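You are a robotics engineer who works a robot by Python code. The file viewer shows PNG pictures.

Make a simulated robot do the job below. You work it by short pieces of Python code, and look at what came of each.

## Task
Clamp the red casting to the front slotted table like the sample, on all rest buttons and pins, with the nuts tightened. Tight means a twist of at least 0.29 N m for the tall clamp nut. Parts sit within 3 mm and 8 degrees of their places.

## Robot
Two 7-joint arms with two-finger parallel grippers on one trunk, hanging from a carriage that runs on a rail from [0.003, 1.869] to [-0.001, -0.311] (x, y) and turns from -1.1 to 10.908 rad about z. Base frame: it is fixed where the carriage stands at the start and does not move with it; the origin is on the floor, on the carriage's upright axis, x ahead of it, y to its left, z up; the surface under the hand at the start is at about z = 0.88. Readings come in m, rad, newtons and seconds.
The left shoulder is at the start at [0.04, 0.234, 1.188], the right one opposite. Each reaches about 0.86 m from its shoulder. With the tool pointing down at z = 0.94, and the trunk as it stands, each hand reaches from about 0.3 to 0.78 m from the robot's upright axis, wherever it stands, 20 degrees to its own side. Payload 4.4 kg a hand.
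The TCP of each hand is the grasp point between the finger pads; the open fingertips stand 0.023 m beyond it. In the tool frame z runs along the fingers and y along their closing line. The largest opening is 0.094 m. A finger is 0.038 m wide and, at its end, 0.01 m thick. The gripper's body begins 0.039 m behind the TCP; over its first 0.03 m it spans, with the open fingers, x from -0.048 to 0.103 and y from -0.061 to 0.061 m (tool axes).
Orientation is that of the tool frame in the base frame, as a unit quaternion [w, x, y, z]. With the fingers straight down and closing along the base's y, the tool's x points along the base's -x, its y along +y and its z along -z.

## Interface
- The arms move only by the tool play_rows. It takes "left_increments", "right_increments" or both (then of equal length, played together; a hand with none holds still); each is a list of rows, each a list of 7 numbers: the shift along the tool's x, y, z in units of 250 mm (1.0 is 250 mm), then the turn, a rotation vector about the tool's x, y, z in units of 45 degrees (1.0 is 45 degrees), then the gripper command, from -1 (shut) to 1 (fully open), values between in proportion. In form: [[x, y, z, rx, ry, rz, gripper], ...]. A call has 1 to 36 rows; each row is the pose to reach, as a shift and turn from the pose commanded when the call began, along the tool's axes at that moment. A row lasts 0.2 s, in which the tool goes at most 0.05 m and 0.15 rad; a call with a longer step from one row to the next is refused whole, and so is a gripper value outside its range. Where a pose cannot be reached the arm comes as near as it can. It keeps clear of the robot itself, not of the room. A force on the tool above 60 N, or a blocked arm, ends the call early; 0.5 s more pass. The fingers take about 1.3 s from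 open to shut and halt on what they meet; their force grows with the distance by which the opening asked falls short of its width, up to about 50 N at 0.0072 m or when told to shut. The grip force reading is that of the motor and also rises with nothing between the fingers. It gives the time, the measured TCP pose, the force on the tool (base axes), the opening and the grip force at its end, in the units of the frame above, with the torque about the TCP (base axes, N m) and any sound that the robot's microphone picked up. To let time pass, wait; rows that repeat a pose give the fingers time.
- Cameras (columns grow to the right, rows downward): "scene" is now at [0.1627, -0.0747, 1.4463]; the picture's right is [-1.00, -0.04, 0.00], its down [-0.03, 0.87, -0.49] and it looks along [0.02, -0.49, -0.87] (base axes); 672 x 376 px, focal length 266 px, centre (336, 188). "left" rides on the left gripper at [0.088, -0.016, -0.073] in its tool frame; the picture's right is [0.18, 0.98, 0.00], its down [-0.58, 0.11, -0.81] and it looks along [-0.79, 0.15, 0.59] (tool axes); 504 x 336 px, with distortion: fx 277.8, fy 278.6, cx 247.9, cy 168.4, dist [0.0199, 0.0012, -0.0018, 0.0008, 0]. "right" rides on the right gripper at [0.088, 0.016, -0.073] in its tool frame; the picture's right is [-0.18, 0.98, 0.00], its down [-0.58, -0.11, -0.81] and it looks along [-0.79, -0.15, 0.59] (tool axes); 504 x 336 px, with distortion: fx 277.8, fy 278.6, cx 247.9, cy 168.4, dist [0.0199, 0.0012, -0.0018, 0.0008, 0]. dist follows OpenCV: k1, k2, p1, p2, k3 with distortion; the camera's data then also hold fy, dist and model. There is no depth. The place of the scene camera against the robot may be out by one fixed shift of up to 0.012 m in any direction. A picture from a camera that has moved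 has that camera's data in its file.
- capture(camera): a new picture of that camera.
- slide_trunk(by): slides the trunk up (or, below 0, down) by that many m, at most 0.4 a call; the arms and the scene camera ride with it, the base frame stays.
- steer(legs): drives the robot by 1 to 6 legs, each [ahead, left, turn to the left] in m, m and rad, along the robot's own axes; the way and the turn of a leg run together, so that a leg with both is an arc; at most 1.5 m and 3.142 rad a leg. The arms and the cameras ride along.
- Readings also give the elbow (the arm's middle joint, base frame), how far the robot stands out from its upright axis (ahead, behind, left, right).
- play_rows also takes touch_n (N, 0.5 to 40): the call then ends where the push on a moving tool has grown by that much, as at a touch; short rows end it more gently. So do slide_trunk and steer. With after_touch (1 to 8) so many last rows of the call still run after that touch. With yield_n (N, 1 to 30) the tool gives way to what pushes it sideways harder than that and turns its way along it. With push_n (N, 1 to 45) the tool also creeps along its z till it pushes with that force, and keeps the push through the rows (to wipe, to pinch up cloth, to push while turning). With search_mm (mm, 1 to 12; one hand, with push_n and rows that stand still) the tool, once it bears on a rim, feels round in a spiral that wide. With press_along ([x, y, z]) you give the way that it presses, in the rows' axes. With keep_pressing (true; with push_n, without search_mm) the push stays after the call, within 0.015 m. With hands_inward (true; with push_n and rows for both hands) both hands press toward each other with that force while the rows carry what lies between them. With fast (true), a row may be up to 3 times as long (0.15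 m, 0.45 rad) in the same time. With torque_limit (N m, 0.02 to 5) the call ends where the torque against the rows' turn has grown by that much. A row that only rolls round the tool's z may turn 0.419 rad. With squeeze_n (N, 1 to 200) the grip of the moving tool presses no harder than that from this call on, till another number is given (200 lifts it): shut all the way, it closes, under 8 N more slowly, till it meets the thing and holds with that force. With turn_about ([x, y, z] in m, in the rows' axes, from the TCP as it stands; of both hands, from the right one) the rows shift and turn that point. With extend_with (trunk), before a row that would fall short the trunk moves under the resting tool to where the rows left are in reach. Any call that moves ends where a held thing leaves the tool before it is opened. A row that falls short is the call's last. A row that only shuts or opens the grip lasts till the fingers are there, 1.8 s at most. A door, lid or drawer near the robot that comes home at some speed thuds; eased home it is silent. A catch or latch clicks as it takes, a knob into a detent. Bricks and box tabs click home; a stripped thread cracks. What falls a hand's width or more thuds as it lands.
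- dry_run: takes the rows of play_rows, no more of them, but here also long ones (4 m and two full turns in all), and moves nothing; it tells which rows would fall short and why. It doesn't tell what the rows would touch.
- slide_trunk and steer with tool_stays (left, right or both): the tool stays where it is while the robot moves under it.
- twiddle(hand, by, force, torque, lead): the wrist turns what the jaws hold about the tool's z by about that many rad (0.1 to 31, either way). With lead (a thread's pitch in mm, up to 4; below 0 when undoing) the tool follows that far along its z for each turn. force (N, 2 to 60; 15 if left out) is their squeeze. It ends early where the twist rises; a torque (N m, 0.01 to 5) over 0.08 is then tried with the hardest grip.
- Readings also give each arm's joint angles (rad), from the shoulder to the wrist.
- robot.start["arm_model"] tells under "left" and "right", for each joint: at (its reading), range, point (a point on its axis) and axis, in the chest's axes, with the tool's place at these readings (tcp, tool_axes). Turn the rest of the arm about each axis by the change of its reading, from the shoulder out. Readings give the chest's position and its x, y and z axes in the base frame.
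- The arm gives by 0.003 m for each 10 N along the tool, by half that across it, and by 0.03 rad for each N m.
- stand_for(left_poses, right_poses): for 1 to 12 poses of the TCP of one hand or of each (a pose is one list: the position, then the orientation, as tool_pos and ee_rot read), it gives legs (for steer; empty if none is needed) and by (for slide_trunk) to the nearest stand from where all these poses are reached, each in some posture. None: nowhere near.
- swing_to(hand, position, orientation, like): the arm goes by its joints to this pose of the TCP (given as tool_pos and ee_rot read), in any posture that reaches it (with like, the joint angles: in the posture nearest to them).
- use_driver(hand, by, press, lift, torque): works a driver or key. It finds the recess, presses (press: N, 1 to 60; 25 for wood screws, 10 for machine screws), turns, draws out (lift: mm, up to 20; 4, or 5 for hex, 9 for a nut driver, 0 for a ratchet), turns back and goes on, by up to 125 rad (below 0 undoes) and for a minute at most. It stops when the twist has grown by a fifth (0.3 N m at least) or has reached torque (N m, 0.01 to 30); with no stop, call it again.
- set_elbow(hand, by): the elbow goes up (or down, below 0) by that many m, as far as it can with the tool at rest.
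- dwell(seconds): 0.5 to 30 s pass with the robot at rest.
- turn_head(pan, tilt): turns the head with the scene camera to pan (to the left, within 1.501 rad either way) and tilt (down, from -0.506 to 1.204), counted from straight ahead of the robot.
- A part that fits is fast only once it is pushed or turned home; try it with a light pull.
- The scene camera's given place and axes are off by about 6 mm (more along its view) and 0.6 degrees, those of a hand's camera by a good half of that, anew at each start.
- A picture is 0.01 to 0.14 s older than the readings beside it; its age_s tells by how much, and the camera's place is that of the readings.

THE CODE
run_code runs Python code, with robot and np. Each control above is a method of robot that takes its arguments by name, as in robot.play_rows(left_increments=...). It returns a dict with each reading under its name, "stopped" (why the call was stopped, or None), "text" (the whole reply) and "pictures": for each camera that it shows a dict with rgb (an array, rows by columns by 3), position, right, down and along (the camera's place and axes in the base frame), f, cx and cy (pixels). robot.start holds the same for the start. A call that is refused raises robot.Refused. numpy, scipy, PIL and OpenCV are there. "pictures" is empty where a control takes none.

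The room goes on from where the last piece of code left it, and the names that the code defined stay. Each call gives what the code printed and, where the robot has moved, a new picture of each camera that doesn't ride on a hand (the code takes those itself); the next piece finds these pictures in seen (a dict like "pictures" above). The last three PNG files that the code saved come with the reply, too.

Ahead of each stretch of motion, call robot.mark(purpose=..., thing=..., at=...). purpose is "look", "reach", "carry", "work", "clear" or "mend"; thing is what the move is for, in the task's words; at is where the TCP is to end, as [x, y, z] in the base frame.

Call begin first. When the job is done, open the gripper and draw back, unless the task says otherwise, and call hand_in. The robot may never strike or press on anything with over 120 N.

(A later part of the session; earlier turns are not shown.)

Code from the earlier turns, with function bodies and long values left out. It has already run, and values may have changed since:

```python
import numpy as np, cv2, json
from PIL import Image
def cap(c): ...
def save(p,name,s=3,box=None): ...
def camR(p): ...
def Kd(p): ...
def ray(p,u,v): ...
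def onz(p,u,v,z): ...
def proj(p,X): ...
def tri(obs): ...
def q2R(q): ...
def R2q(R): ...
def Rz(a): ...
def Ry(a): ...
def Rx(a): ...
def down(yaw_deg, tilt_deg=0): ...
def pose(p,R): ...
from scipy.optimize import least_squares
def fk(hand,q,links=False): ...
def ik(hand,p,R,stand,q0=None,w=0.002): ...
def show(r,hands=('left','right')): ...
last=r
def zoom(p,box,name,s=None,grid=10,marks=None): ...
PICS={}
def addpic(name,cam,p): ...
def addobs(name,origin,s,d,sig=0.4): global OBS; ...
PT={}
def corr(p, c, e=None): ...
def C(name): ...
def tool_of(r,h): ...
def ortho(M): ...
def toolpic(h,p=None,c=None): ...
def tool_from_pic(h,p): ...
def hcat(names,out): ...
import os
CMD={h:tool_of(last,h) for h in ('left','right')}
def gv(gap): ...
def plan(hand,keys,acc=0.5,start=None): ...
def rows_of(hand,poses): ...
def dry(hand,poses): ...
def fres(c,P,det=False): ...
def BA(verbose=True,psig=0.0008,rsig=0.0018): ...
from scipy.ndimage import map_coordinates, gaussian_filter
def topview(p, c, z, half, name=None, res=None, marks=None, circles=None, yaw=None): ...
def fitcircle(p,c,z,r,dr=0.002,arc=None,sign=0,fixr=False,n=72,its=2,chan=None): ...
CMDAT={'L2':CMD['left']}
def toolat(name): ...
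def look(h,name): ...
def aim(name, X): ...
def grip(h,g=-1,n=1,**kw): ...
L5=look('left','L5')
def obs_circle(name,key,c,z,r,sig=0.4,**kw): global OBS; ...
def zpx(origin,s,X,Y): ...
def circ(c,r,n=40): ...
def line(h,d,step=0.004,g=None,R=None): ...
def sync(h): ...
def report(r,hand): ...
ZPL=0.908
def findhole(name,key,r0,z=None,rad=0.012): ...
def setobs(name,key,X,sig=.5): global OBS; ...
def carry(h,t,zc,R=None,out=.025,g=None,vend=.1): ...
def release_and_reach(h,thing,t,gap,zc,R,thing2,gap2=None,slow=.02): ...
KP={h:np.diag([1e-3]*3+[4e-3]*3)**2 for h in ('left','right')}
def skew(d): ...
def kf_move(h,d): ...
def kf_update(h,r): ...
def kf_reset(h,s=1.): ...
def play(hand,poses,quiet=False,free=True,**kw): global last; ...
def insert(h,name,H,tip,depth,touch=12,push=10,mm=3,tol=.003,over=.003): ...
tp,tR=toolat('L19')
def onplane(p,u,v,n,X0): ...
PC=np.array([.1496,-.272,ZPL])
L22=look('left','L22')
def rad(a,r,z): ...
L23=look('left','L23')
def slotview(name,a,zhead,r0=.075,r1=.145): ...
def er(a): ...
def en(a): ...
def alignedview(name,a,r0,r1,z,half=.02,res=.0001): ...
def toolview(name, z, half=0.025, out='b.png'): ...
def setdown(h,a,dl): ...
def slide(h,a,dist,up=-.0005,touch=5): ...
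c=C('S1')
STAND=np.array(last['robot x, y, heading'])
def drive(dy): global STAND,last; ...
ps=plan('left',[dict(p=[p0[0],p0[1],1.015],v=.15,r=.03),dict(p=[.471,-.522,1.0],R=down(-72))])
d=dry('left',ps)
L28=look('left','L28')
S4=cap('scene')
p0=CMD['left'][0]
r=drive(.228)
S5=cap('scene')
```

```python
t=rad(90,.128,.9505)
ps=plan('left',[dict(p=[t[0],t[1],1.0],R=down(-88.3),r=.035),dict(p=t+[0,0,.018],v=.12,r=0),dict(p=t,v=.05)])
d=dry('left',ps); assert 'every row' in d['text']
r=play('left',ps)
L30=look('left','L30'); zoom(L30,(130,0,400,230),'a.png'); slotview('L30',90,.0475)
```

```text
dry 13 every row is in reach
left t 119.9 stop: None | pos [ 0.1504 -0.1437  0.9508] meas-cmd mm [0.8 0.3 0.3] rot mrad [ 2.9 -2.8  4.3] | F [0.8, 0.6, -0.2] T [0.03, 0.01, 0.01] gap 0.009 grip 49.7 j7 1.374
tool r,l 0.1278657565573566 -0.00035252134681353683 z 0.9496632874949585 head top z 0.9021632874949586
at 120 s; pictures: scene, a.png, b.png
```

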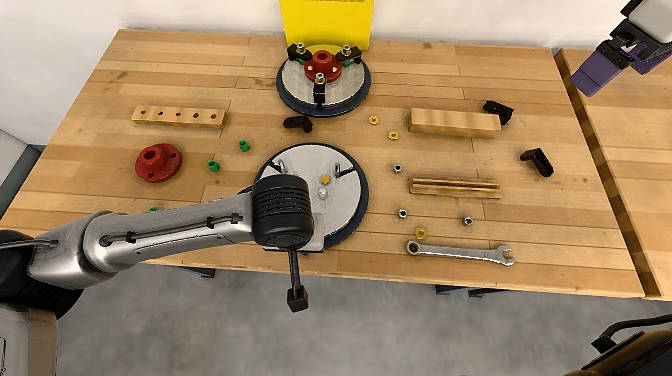

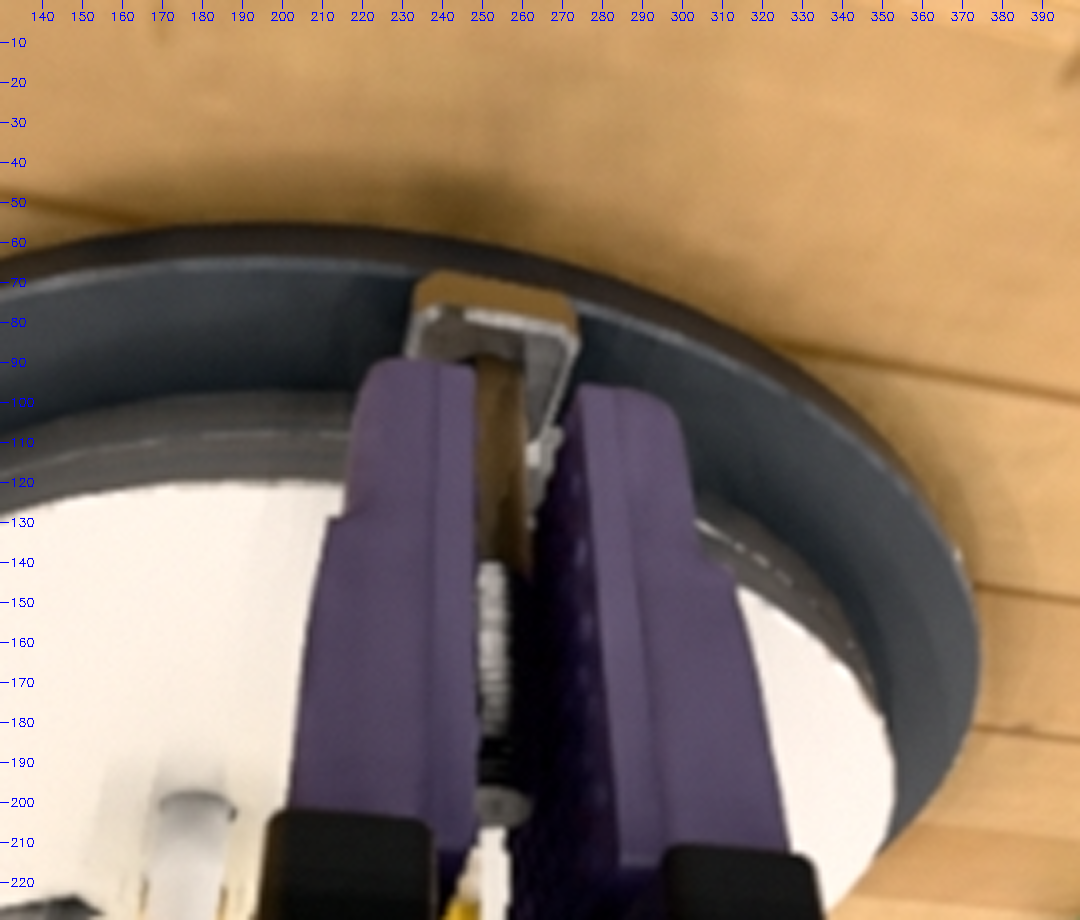

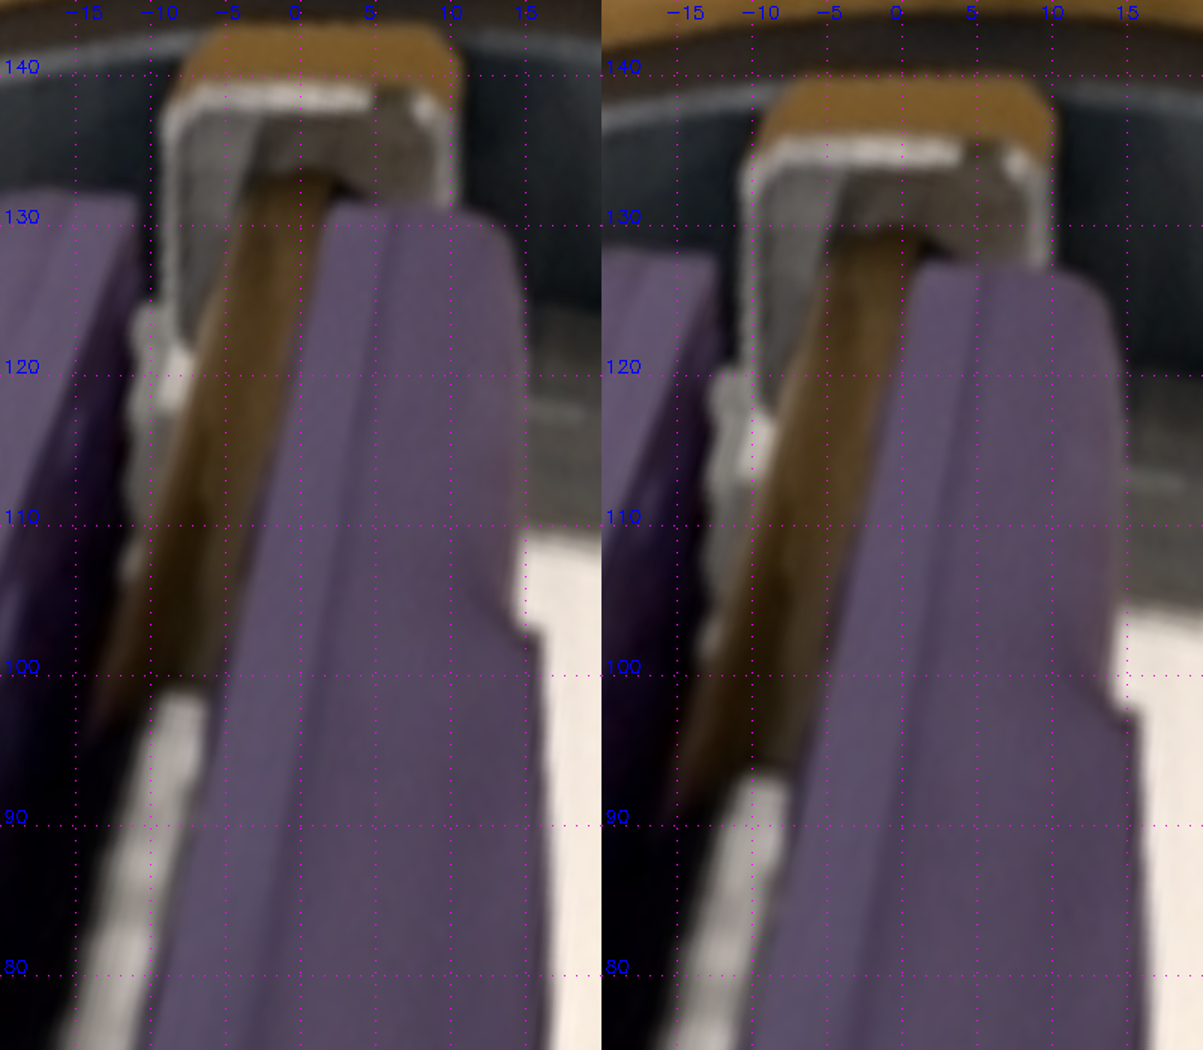

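```python
def rimfit(name,arcs,r=.1093,z=ZPL-.0003,dr=.003,fixr=False):
    p=C(name); img=gaussian_filter(p['rgb'].astype(float).mean(2),.5); E=[]
    for a0,a1 in arcs:
        for a in np.linspace(a0,a1,30):
            rs=np.linspace(r-dr,r+dr,121); X=np.array([rad(a,x,z) for x in rs]); uv=proj(p,X)
            if uv.min()<1 or uv[:,0].max()>502 or uv[:,1].max()>334: continue
            v=map_coordinates(img,[uv[:,1],uv[:,0]],order=3); j=np.gradient(v).argmin()
            if 0<j<120: E.append(X[j,:2])
    E=np.array(E); s=least_squares(lambda x:(np.linalg.norm(E-x[:2],axis=1)-(r if fixr else x[2]))*1e3,np.r_[PC[:2],r],loss='cauchy',f_scale=.2,x_scale=1e-3)
    print(name,'rim',s.x,len(E),np.median(np.abs(s.fun))); return s.x
rimfit('L30',[(100,150),(40,72)]); rimfit('L30',[(100,150),(40,72)],fixr=True)
rimfit('L23',[(-80,-38),(-22,15)]); rimfit('L26',[(160,202),(218,255)]); rimfit('L13',[(20,60),(215,250)])
Image.fromarray(L30['rgb']).resize((1008,672)).save('a.png')
```

```text
L30 rim [ 0.1493 -0.2708  0.1101] 58 0.10930832818003416
L30 rim [ 0.1493 -0.2699  0.1093] 58 0.12940074230919502
L23 rim [ 0.1487 -0.2705  0.1103] 46 0.056594148678819345
L26 rim [ 0.1496 -0.2707  0.1112] 46 0.08231180110893771
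L13 rim [ 0.1502 -0.2721  0.1101] 60 0.1025907278179028
at 120 s; pictures: a.png
```

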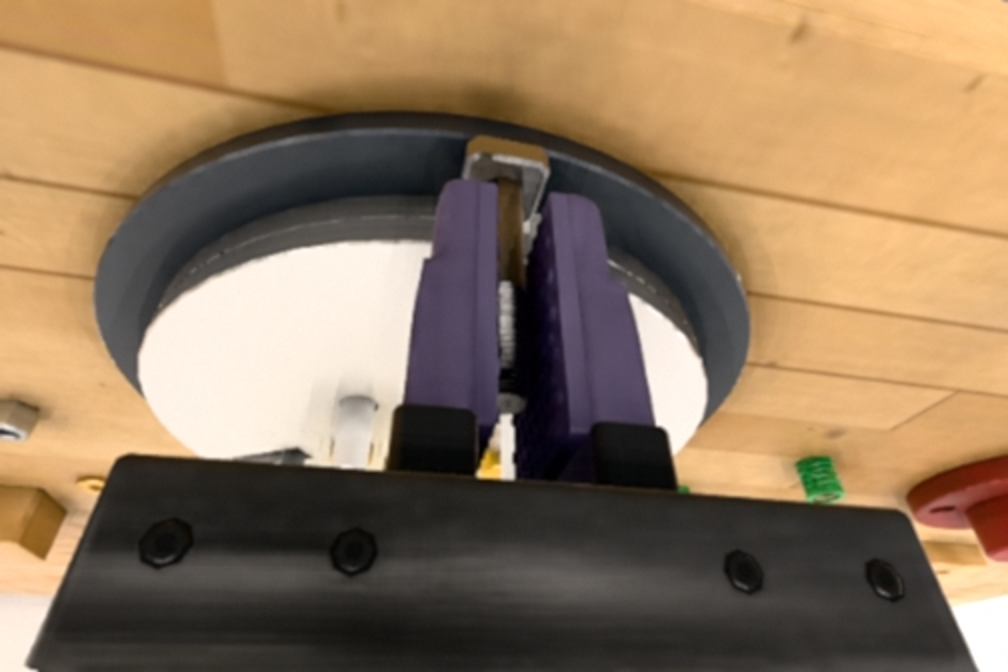

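```python
r=setdown('left',90,.0008)
assert r['stopped'] and abs(r['left_tool_pos'][2]-.9447)<.0025
robot.mark(purpose='work',thing='T-bolt',at=[float(x) for x in rad(90,.07,.9447)])
r=slide('left',90,.062)
L31=look('left','L31'); zoom(L31,(60,0,450,240),'a.png'); print(toolat('L31')[0]); rimfit('L31',[(100,150),(40,80)])
```

```text
left t 121.5 stop: stopped in row 5 (left hand): the force on the tool changed by as much as was asked; the commanded pose now lies on the row's line, as far along as the tool got | pos [ 0.1501 -0.1434  0.9438] meas-cmd mm [1.1 0.6 0. ] rot mrad [ 2.3 -2.4  3.6] | F [-0.2, -0.2, 0.0] T [-0.02, 0.02, -0.01] gap 0.009 grip 49.8 j7 1.372
left t 125.3 stop: stopped in row 16 (left hand): the force on the tool changed by as much as was asked; the commanded pose now lies on the row's line, as far along as the tool got | pos [ 0.1486 -0.2022  0.9433] meas-cmd mm [-0.4  0.   0. ] rot mrad [ 5.2 -5.2  0.8] | F [0.2, 2.3, 0.3] T [0.13, 0.02, 0.0] gap 0.009 grip 50.3 j7 1.23
r,l 0.06980000000000003 0.0010000000000000093
[ 0.1484 -0.2002  0.944 ]
L31 rim [ 0.149  -0.2699  0.1102] 47 0.06286179957692983
at 125 s; pictures: scene, a.png
```

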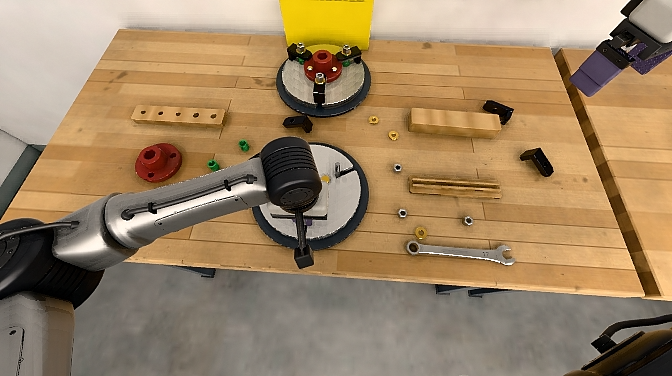

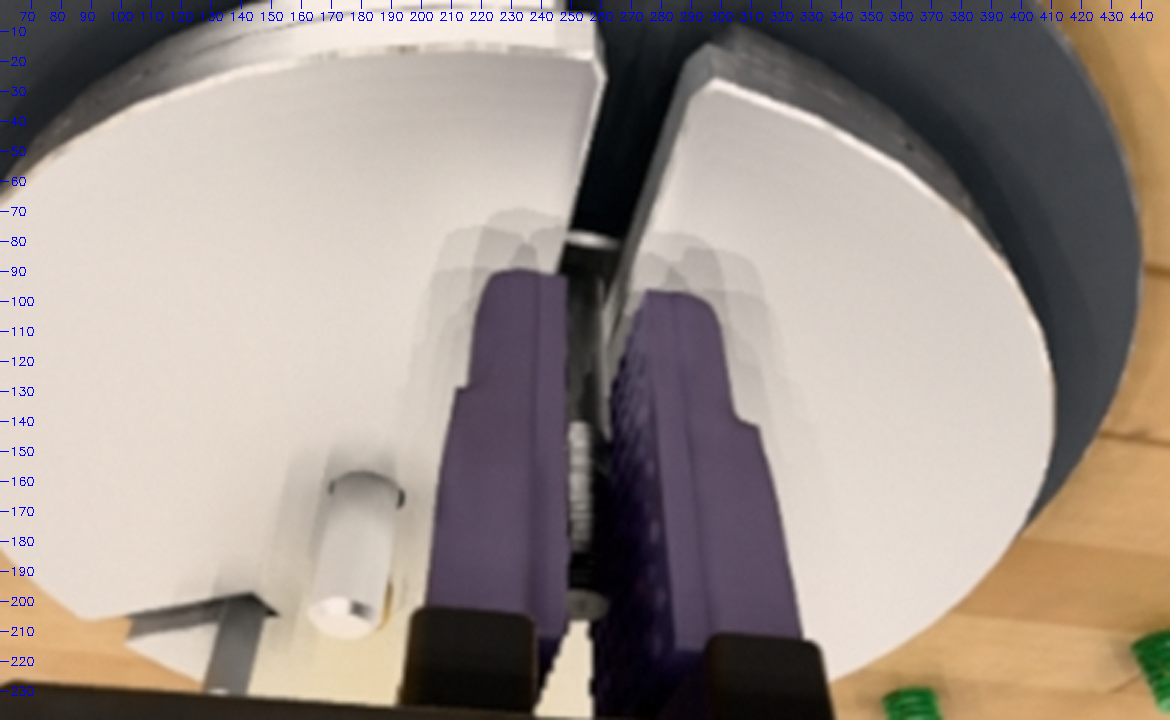

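```python
zoom(L22,(110,120,190,190),'a.png',s=8); zoom(L5,(360,160,440,230),'b.png',s=8); zoom(L23,(290,150,370,220),'c.png',s=8)
hcat(['a.png','b.png'],'d.png')
for n in 'abc': os.remove(n+'.png')
ims=[topview(C(n),[.385,-.30],.904,.13) for n in ('S1','S4')]
Image.fromarray(np.concatenate(ims,1)).save('e.png')
```

```text
[(560, 640, 3), (560, 640, 3)]
at 125 s; pictures: d.png, e.png
```

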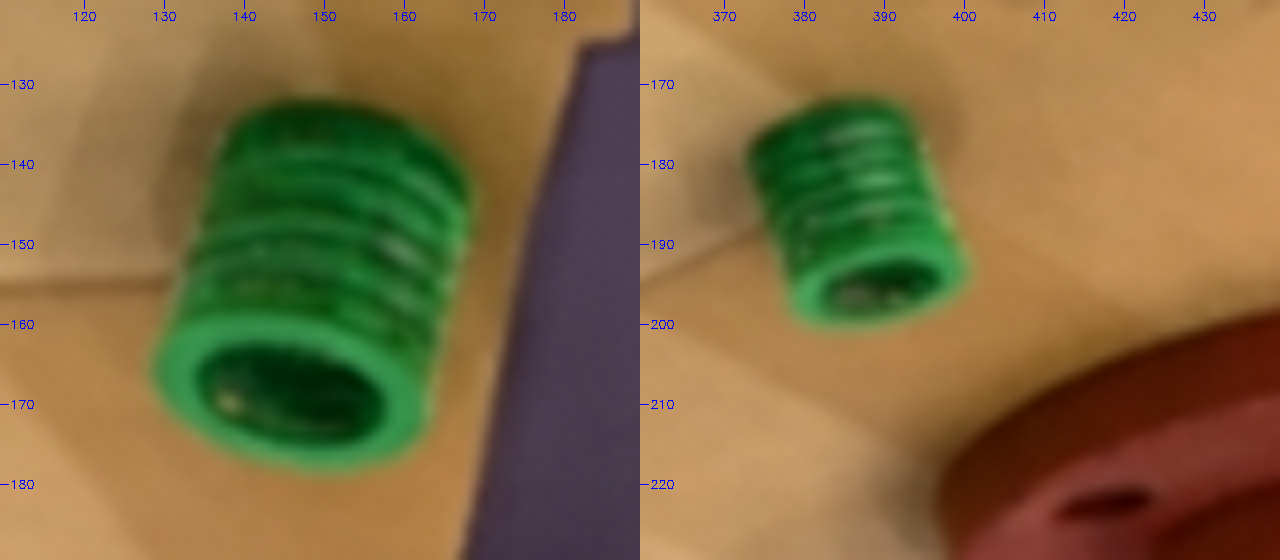

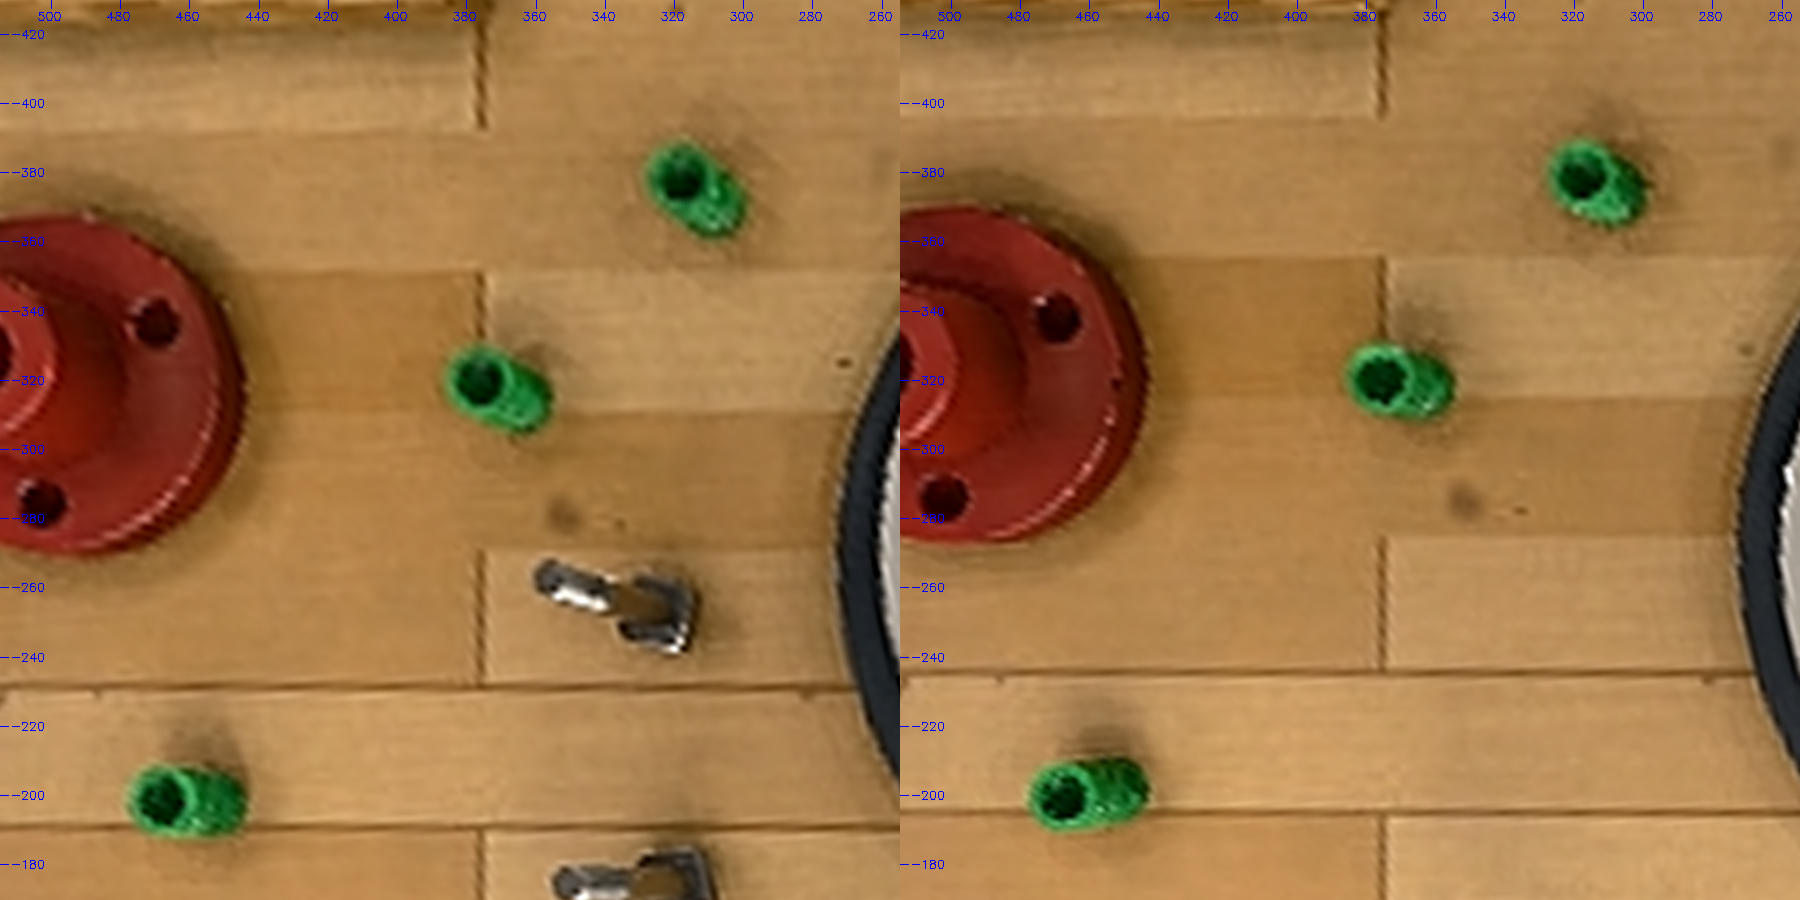

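```python
X,e=tri([(C('L22'),*zpx((110,120),8,291,394)),(C('L5'),*zpx((360,160),8,878-640,283)),(C('S1'),*proj(C('S1'),[.3762,-.3192,.904])[0])]); print(X,e)
ZSP=X[2]
print(fitcircle(C('L22'),X,ZSP,.0065,dr=.001,sign=1),fitcircle(C('L22'),X,ZSP,.0095,dr=.001,arc=(-150,30)))
for n,xy in dict(sp3=(.3177,-.378),sp2=(.3760,-.3195),sp1=(.4675,-.1987)).items():
    PT[n]=onz(C('S1'),*proj(C('S1'),np.r_[xy,.904])[0],ZSP); print(n,PT[n])
YS=-80
r=release_and_reach('left','T-bolt',PT['sp3']+[0,0,.012],.028,1.01,down(YS),'spring',gap2=.034)
L32=look('left','L32'); print(toolat('L32')[0]); zoom(L32,(130,0,400,230),'a.png'); toolview('L32',ZSP)
```

```text
[ 0.378  -0.3205  0.9007] [array([-0.1, -0.4]), array([0.6, 0. ]), array([ 0.1, -0.2])]
(array([ 0.3789, -0.3208,  0.9007]), np.float64(0.006834623857777209), 0.04428612994781828, 72) (array([ 0.3786, -0.3205,  0.9007]), np.float64(0.009952851455937332), 0.10531836243173574, 67)
sp3 [ 0.3192 -0.3793  0.9007]
sp2 [ 0.3779 -0.3204  0.9007]
sp1 [ 0.4699 -0.1989  0.9007]
left t 129.5 stop: None | pos [ 0.3186 -0.3814  0.9127] meas-cmd mm [-0.6 -2.1 -0. ] rot mrad [-0.2  2.8  2.4] | F [-0.5, 0.1, -1.1] T [0.0, 0.01, -0.03] gap 0.0346 grip 0.0 j7 0.588
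[ 0.3184 -0.3819  0.912 ]
at 129 s; pictures: scene, a.png, b.png
```

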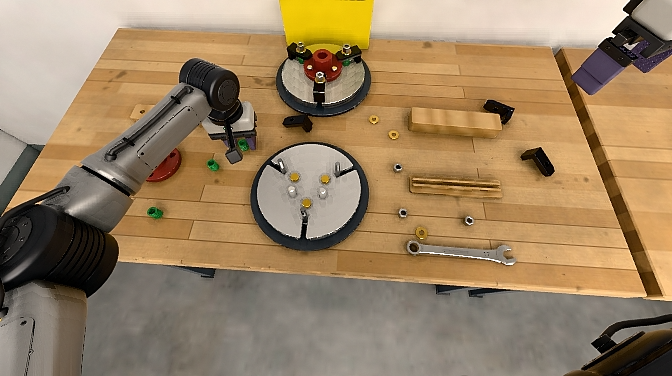

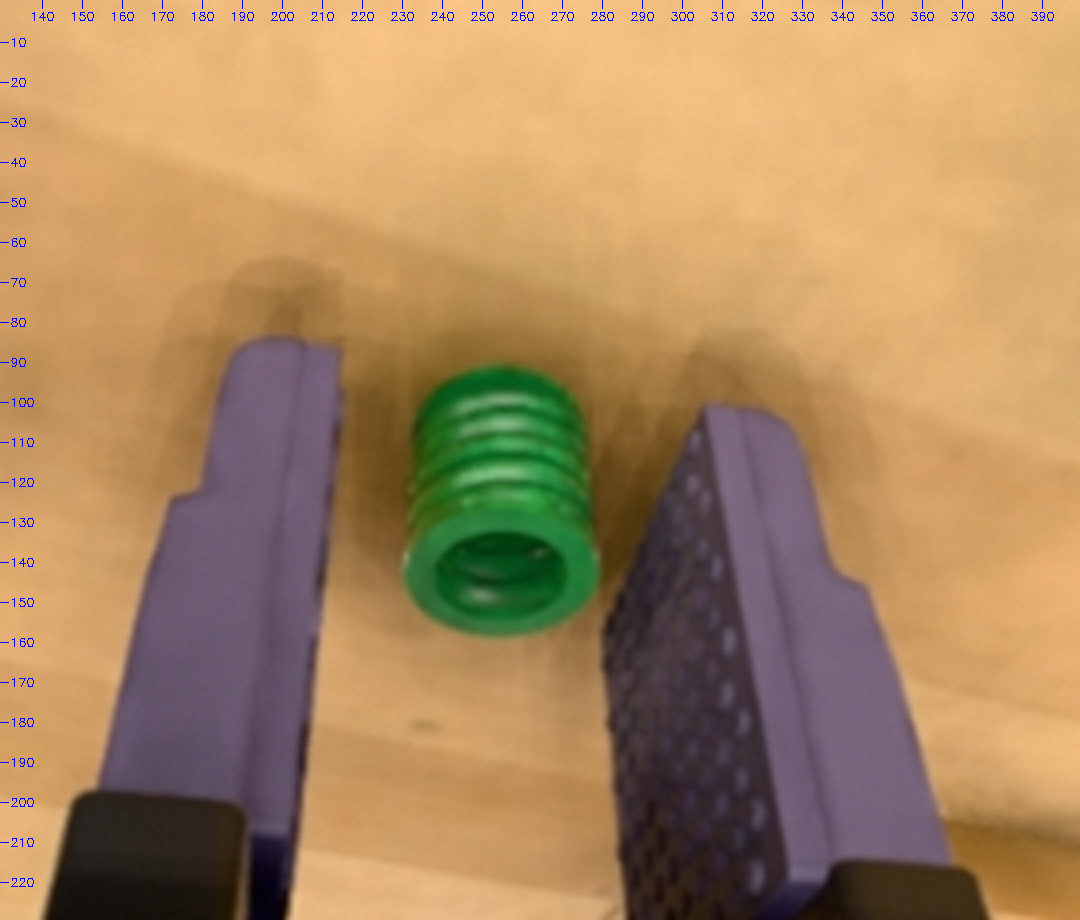

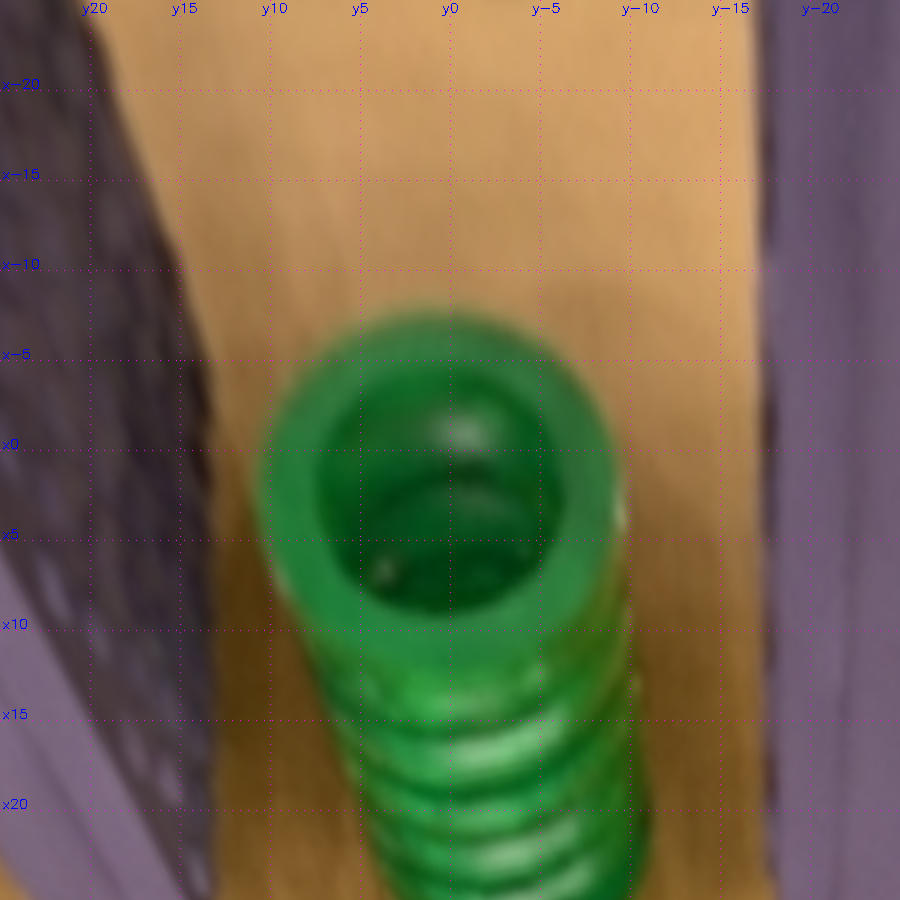

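```python
ZB=.958
BOLT={'L':rad(-30,.0677,ZB),'R':rad(210,.0677,ZB),'N':rad(90,.0677,ZB)}
def intool(name,X):
    tp,tR=toolat(name); return tR.T@(np.array(X)-tp)
def spring_in_hand(name,zt,guess):
    h=PICS[name][0]; tp_=toolpic(h,PICS[name][1])
    X,rr,e,n=fitcircle(tp_,guess,zt,.0068,dr=.0015,sign=1,chan=[0,1,0],fixr=True,its=3); print('spring in hand',X,e,n); return X
r=grip('left',free=False,squeeze_n=15); assert 0.015<r['left_finger_gap']<0.022
robot.mark(purpose='carry',thing='spring',at=[float(BOLT['R'][0]),float(BOLT['R'][1]),.94])
st=np.array([.0023,.0003,.0113])
p0=CMD['left'][0]; t=BOLT['R']+[0,0,.026]-down(YS)@(st+[0,0,.02])
r=play('left',plan('left',[dict(p=[p0[0],p0[1],t[2]+.004],v=.18,r=.05),dict(p=t)]))
L33=look('left','L33'); st=spring_in_hand('L33',.0113,st)
zoom(L33,(130,0,400,230),'a.png',marks=np.r_[proj(toolpic('left'),circ(st,.0068)),proj(C('L33'),circ(BOLT['R'],.005)),proj(C('L33'),circ(BOLT['R']-[0,0,.05],.005))]); toolview('L33',ZB)
```

```text
left t 131.2 stop: None | pos [ 0.3188 -0.3814  0.9126] meas-cmd mm [-0.1 -1.2 -0.1] rot mrad [-0.1  2.5  2.4] | F [0.3, -0.5, -0.8] T [0.02, 0.04, -0.01] gap 0.0194 grip 12.6 j7 0.586
  + left_mean force [-0.13, -0.12, -0.15]
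left t 133.6 stop: None | pos [ 0.0913 -0.3069  1.0146] meas-cmd mm [ 0.2  1.3 -0.7] rot mrad [ 0.1 -0.4  5.3] | F [0.6, -0.3, -0.3] T [0.01, 0.01, 0.0] gap 0.0193 grip 12.4 j7 1.194
spring in hand [0.0021 0.     0.0113] 0.13325201888800958 64
at 134 s; pictures: scene, a.png, b.png
```

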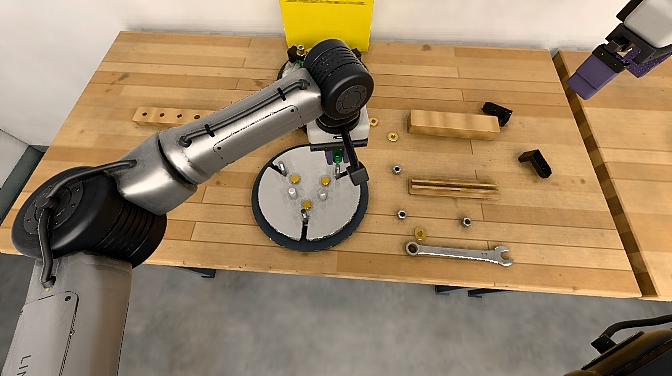

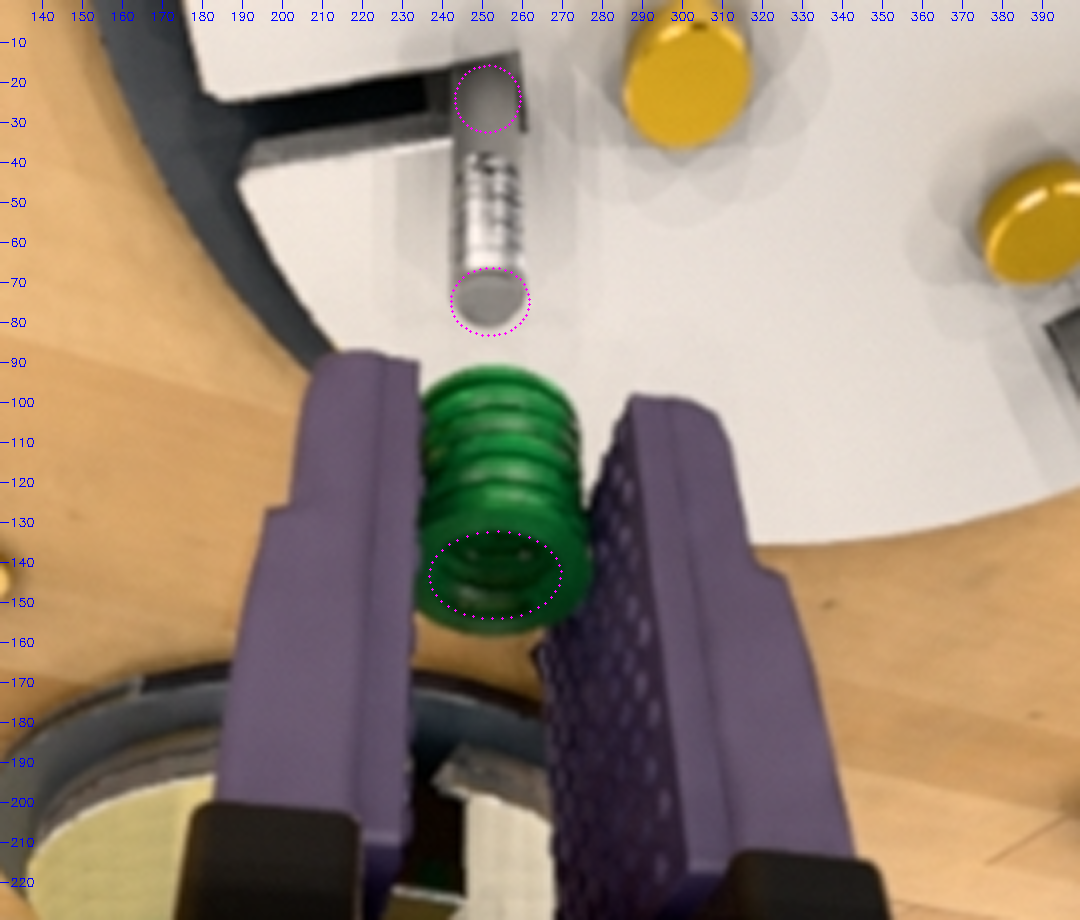

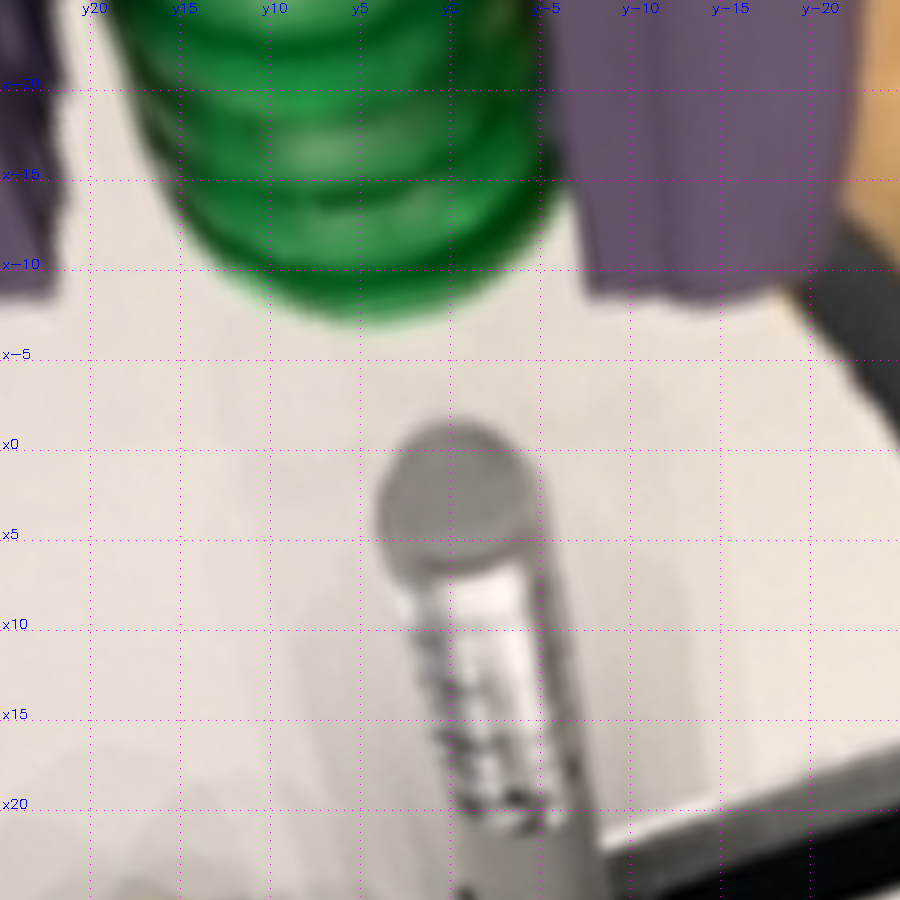

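```python
def lower(h,name,dxy,ztarget,touch=4,over=.003,vlast=.012,lastd=.006):
    # shift by dxy (tool axes) on the way, go down till the TCP is at ztarget - over or touches
    tp,tR=toolat(name); c=CMDAT[name][0]+tR@np.r_[dxy,0]; c[2]=CMDAT[name][0][2]; dz=tp[2]-ztarget
    ks=[dict(p=c-[0,0,min(.012,dz/3)],v=.025,r=.004),dict(p=c-[0,0,dz-lastd/2],v=.025,r=0),dict(p=c-[0,0,dz+over],v=vlast)]
    r=play(h,plan(h,ks),touch_n=touch,free=False); z=tool_of(r,h)[0][2]; print('z',z,'want',ztarget); return z-ztarget
e=lower('left','L33',[0,-.0004],.9395)
L34=look('left','L34'); zoom(L34,(130,0,400,230),'c.png')
assert abs(e)<.003
r=release_and_reach('left','spring',PT['sp2']+[0,0,.012],.032,1.005,down(YS),'spring',gap2=.034)
L35=look('left','L35'); print(toolat('L35')[0]); toolview('L35',ZSP)
```

```text
left t 137.7 stop: stopped in row 18 (left hand): the force on the tool changed by as much as was asked; the commanded pose now lies on the row's line, as far along as the tool got | pos [ 0.0913 -0.3091  0.9409] meas-cmd mm [ 0.6 -1.2  0. ] rot mrad [-0.   2.6  1.9] | F [-0.7, -0.3, 0.1] T [0.02, -0.04, 0.01] gap 0.0193 grip 12.2 j7 1.166
z 0.9409 want 0.9395
left t 141.6 stop: None | pos [ 0.3787 -0.3217  0.9125] meas-cmd mm [ 0.8 -1.3 -0.2] rot mrad [ 1.8 -4.1 -0.4] | F [0.5, -0.1, -0.1] T [-0.02, 0.01, -0.03] gap 0.0346 grip 0.0 j7 0.606
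[ 0.3787 -0.322   0.9136]
at 142 s; pictures: scene, c.png, b.png
```

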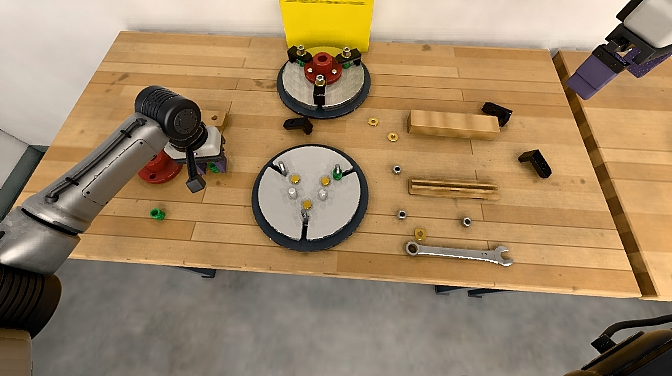

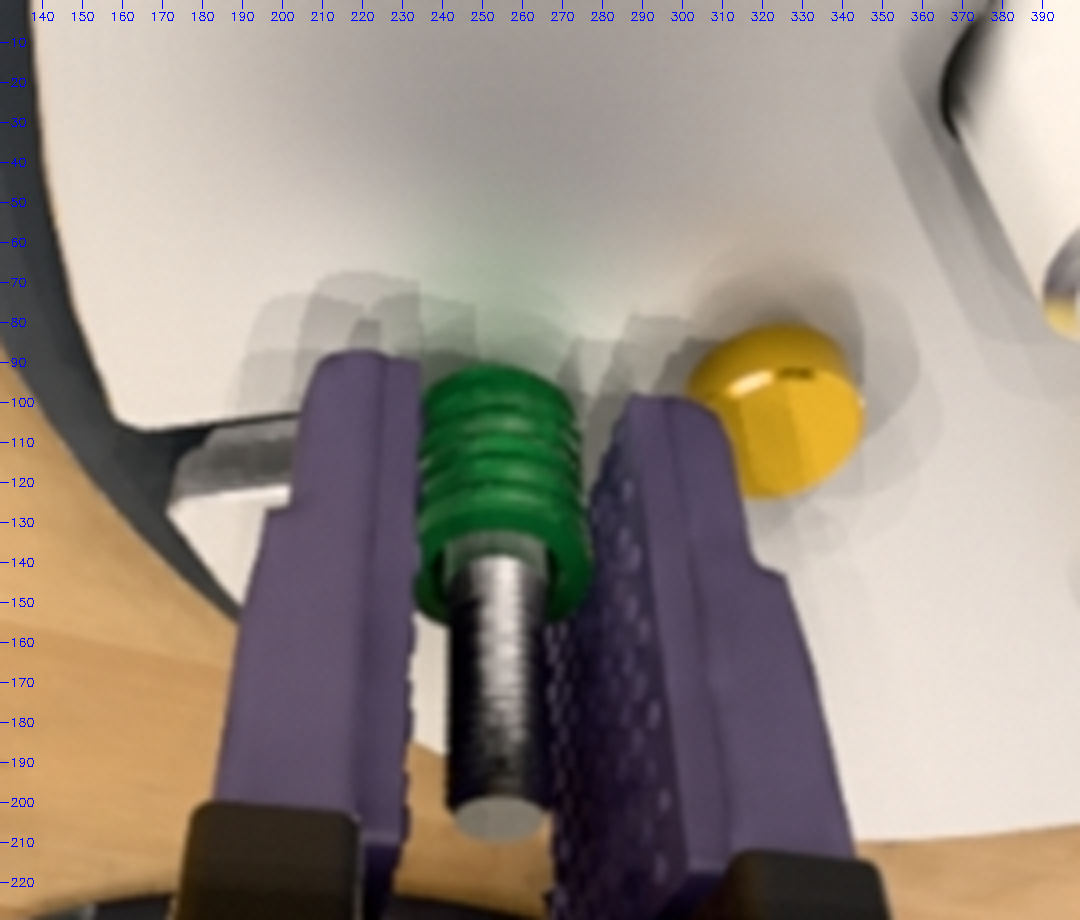

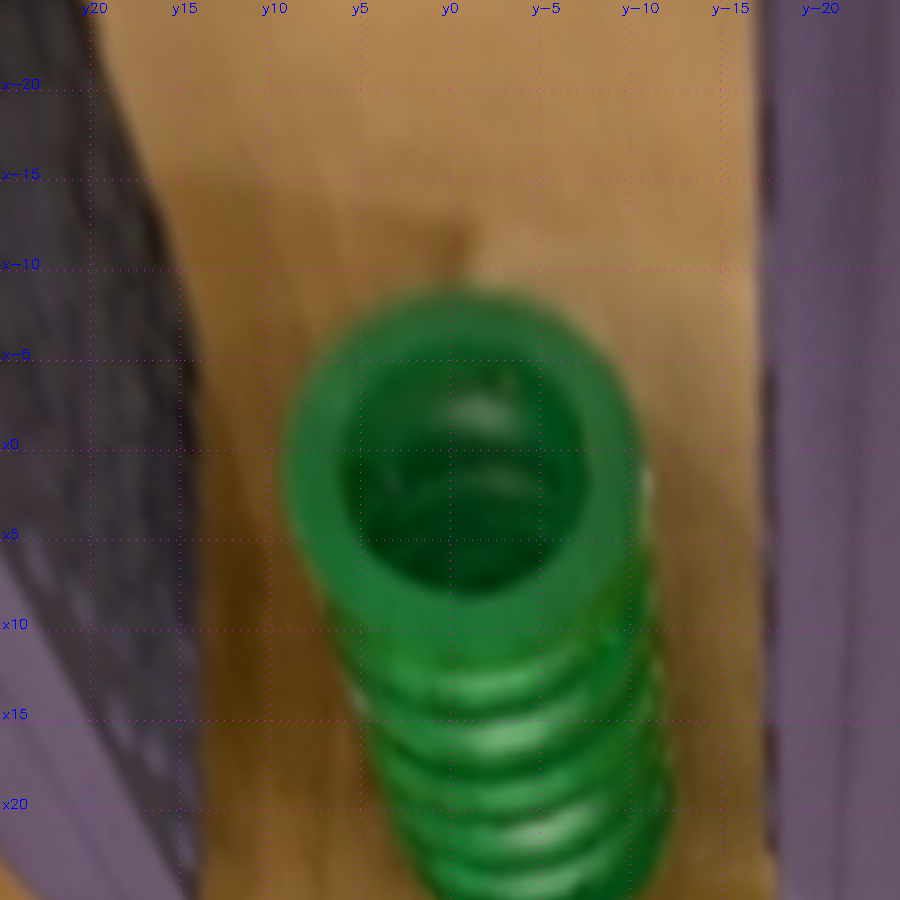

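```python
def bolt_top(name,key,z=None):
    z=ZB if z is None else z
    p=C(name); v=BOLT[key]-p['position']; a=np.degrees(np.arctan2(v[1],v[0]))
    X,rr,e,n=fitcircle(p,BOLT[key],z,.0042,dr=.0025,arc=(a-95,a+95),fixr=True,its=4)
    tp,tR=toolat(name); d=X-tp; d[2]=0; d=tR.T@d
    print('bolt',key,X,'err',round(e,2),n,'offset in tool axes',d[:2]); return X,d[:2]
bolt_top('L33','R')
def spring_to(key,name,st):
    r=grip('left',free=False); assert 0.015<r['left_finger_gap']<0.022
    robot.mark(purpose='carry',thing='spring',at=[float(BOLT[key][0]),float(BOLT[key][1]),.941])
    p0=CMD['left'][0]; t=BOLT[key]+[0,0,.026]-down(YS)@(st+[0,0,.02])
    r=play('left',plan('left',[dict(p=[p0[0],p0[1],t[2]+.002],v=.18,r=.05),dict(p=t)]))
    p=look('left',name); st=spring_in_hand(name,st[2],st); X,d=bolt_top(name,key)
    zoom(p,(130,0,400,230),'a.png',marks=np.r_[proj(toolpic('left'),circ(st,.0068)),proj(C(name),circ(X,.0042))])
    return st,d
st,d=spring_to('L','L36',np.array([.0008,0,.0123]))
```

```text
bolt R [ 0.0905 -0.3055  0.958 ] err 0.06 72 offset in tool axes [ 0.0025 -0.0005]
left t 143.4 stop: None | pos [ 0.3788 -0.3217  0.9123] meas-cmd mm [ 0.6 -0.8 -0.4] rot mrad [ 1.6 -3.7 -0.1] | F [0.1, 0.1, 0.0] T [-0.01, -0.02, 0.01] gap 0.0191 grip 11.2 j7 0.606
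  + left_mean force [-0.08, 0.01, 0.03]
left t 145.7 stop: None | pos [ 0.2096 -0.305   1.0151] meas-cmd mm [ 1.2  1.6 -1.2] rot mrad [-1.7  1.7 -0.1] | F [-0.6, -0.8, 0.0] T [0.03, -0.01, 0.01] gap 0.0191 grip 11.0 j7 1.028
spring in hand [ 0.0016 -0.      0.0123] 0.12210970600116336 67
bolt L [ 0.2074 -0.3051  0.958 ] err 0.05 72 offset in tool axes [ 0.0007 -0.0018]
at 146 s; pictures: scene, a.png
```

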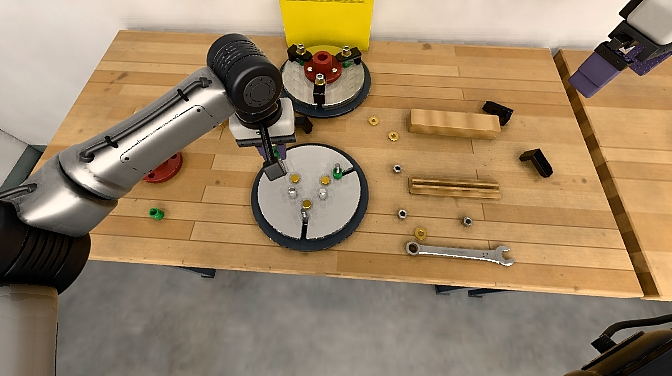

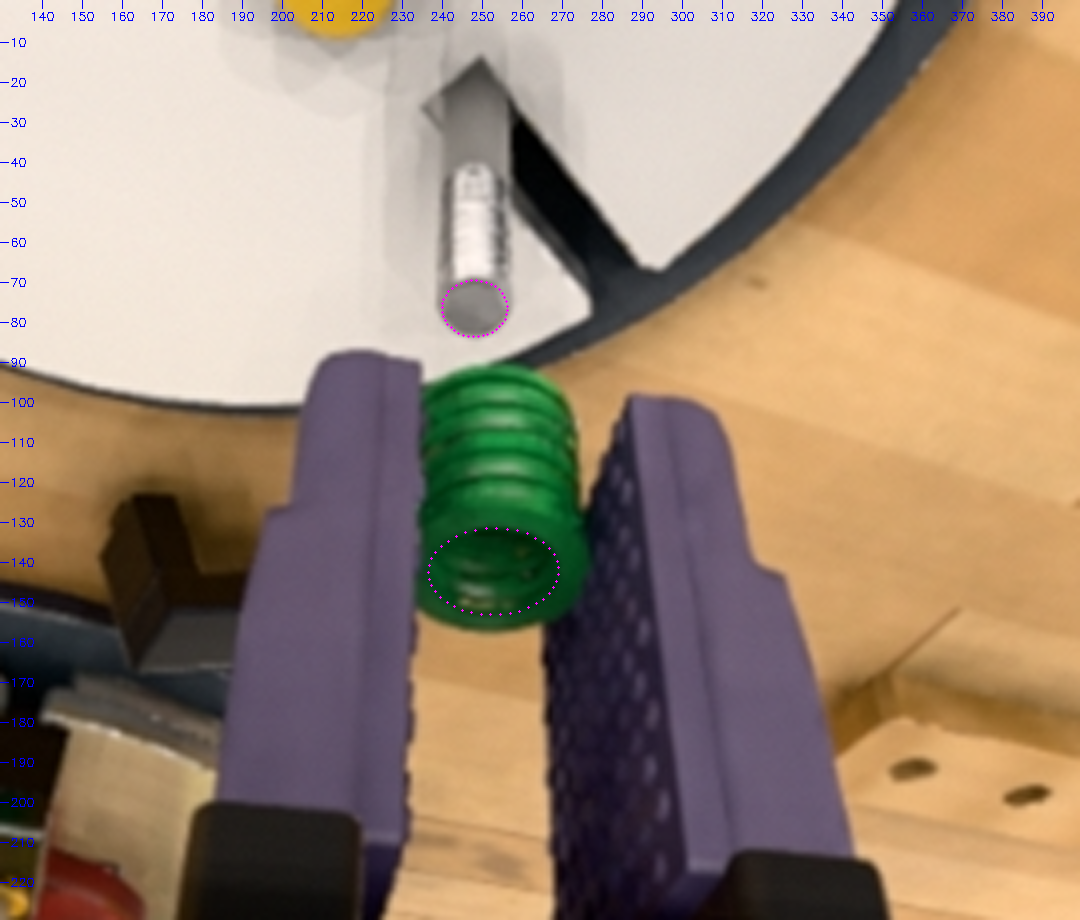

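```python
e=lower('left','L36',d-st[:2]-[.0002,0],.9408,over=.002)
L37=look('left','L37'); zoom(L37,(130,0,400,230),'c.png',s=3)
assert abs(e)<.003
r=release_and_reach('left','spring',PT['sp1']+[0,0,.012],.032,1.005,down(YS),'spring',gap2=.034)
L38=look('left','L38'); tp,tR=toolat('L38'); zt=(tp[2]+r['left_tool_pos'][2])/2-ZSP; print(tp,zt); toolview('L38',ZSP)
st=spring_in_hand('L38',zt,intool('L38',PT['sp1']))
if abs(st[0])<.005 and abs(st[1])<.003:
    st,d=spring_to('N','L39',st*[1,0,1])
```

```text
left t 148.7 stop: stopped in row 12 (left hand): the force on the tool changed by as much as was asked; the commanded pose now lies on the row's line, as far along as the tool got | pos [ 0.2083 -0.3075  0.9645] meas-cmd mm [ 1.2 -0.   0. ] rot mrad [ 1.4  1.7 -0. ] | F [-0.2, -0.7, 2.0] T [0.0, -0.03, -0.02] gap 0.0191 grip 11.5 j7 1.014
z 0.9645 want 0.9408
Traceback (most recent call last):
  File "code55", line 4, in <module>
    assert abs(e)<.003
           ^^^^^^^^^^^
AssertionError
at 149 s; pictures: scene, c.png
```

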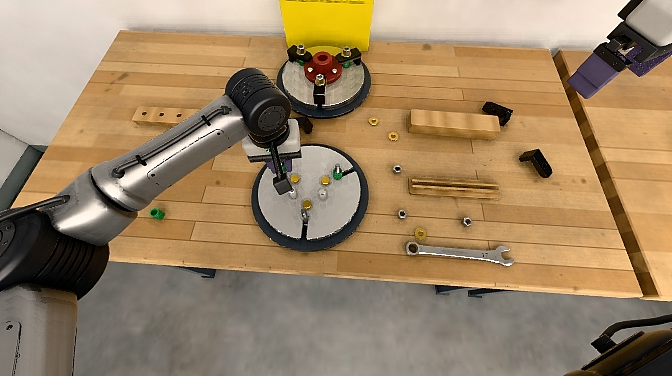

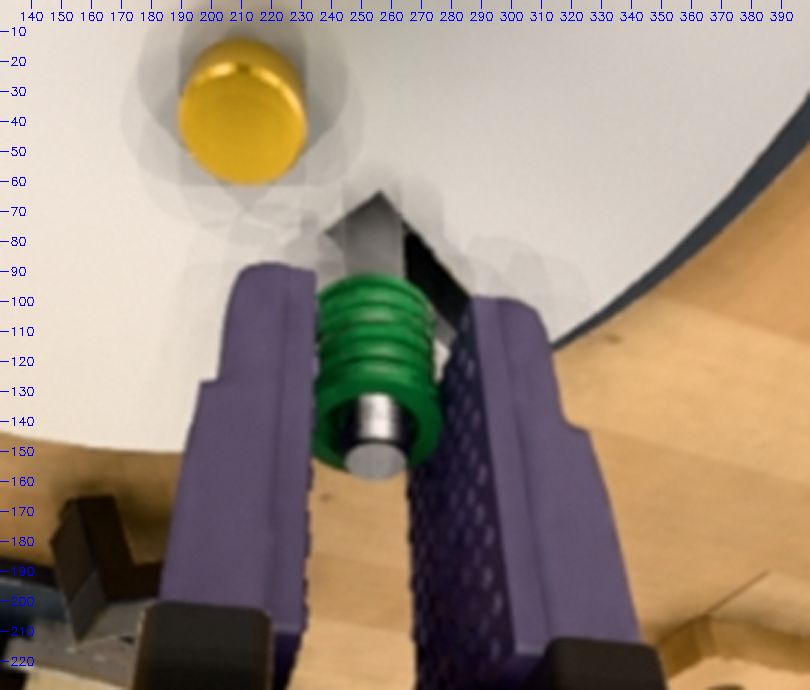

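```python
X,d2=bolt_top('L37','L'); st2=spring_in_hand('L37',st[2],st); print(toolat('L37')[0])
X,d3=bolt_top('L34','R'); print(toolat('L34')[0])
zoom(L37,(200,50,310,170),'a.png',marks=np.r_[proj(toolpic('left'),circ(st2,.0068)),proj(C('L37'),circ(X,.0042)),proj(C('L37'),circ(BOLT['L']-[0,0,.05],.005))])
```

```text
bolt L [ 0.2069 -0.3047  0.958 ] err 0.11 68 offset in tool axes [0.0016 0.0007]
spring in hand [ 0.0015 -0.      0.0123] 0.10364272097803653 44
[ 0.2065 -0.3063  0.9647]
bolt R [ 0.0899 -0.3029  0.958 ] err 0.08 67 offset in tool axes [ 0.0058 -0.0005]
[ 0.0913 -0.3086  0.939 ]
at 149 s; pictures: a.png
```

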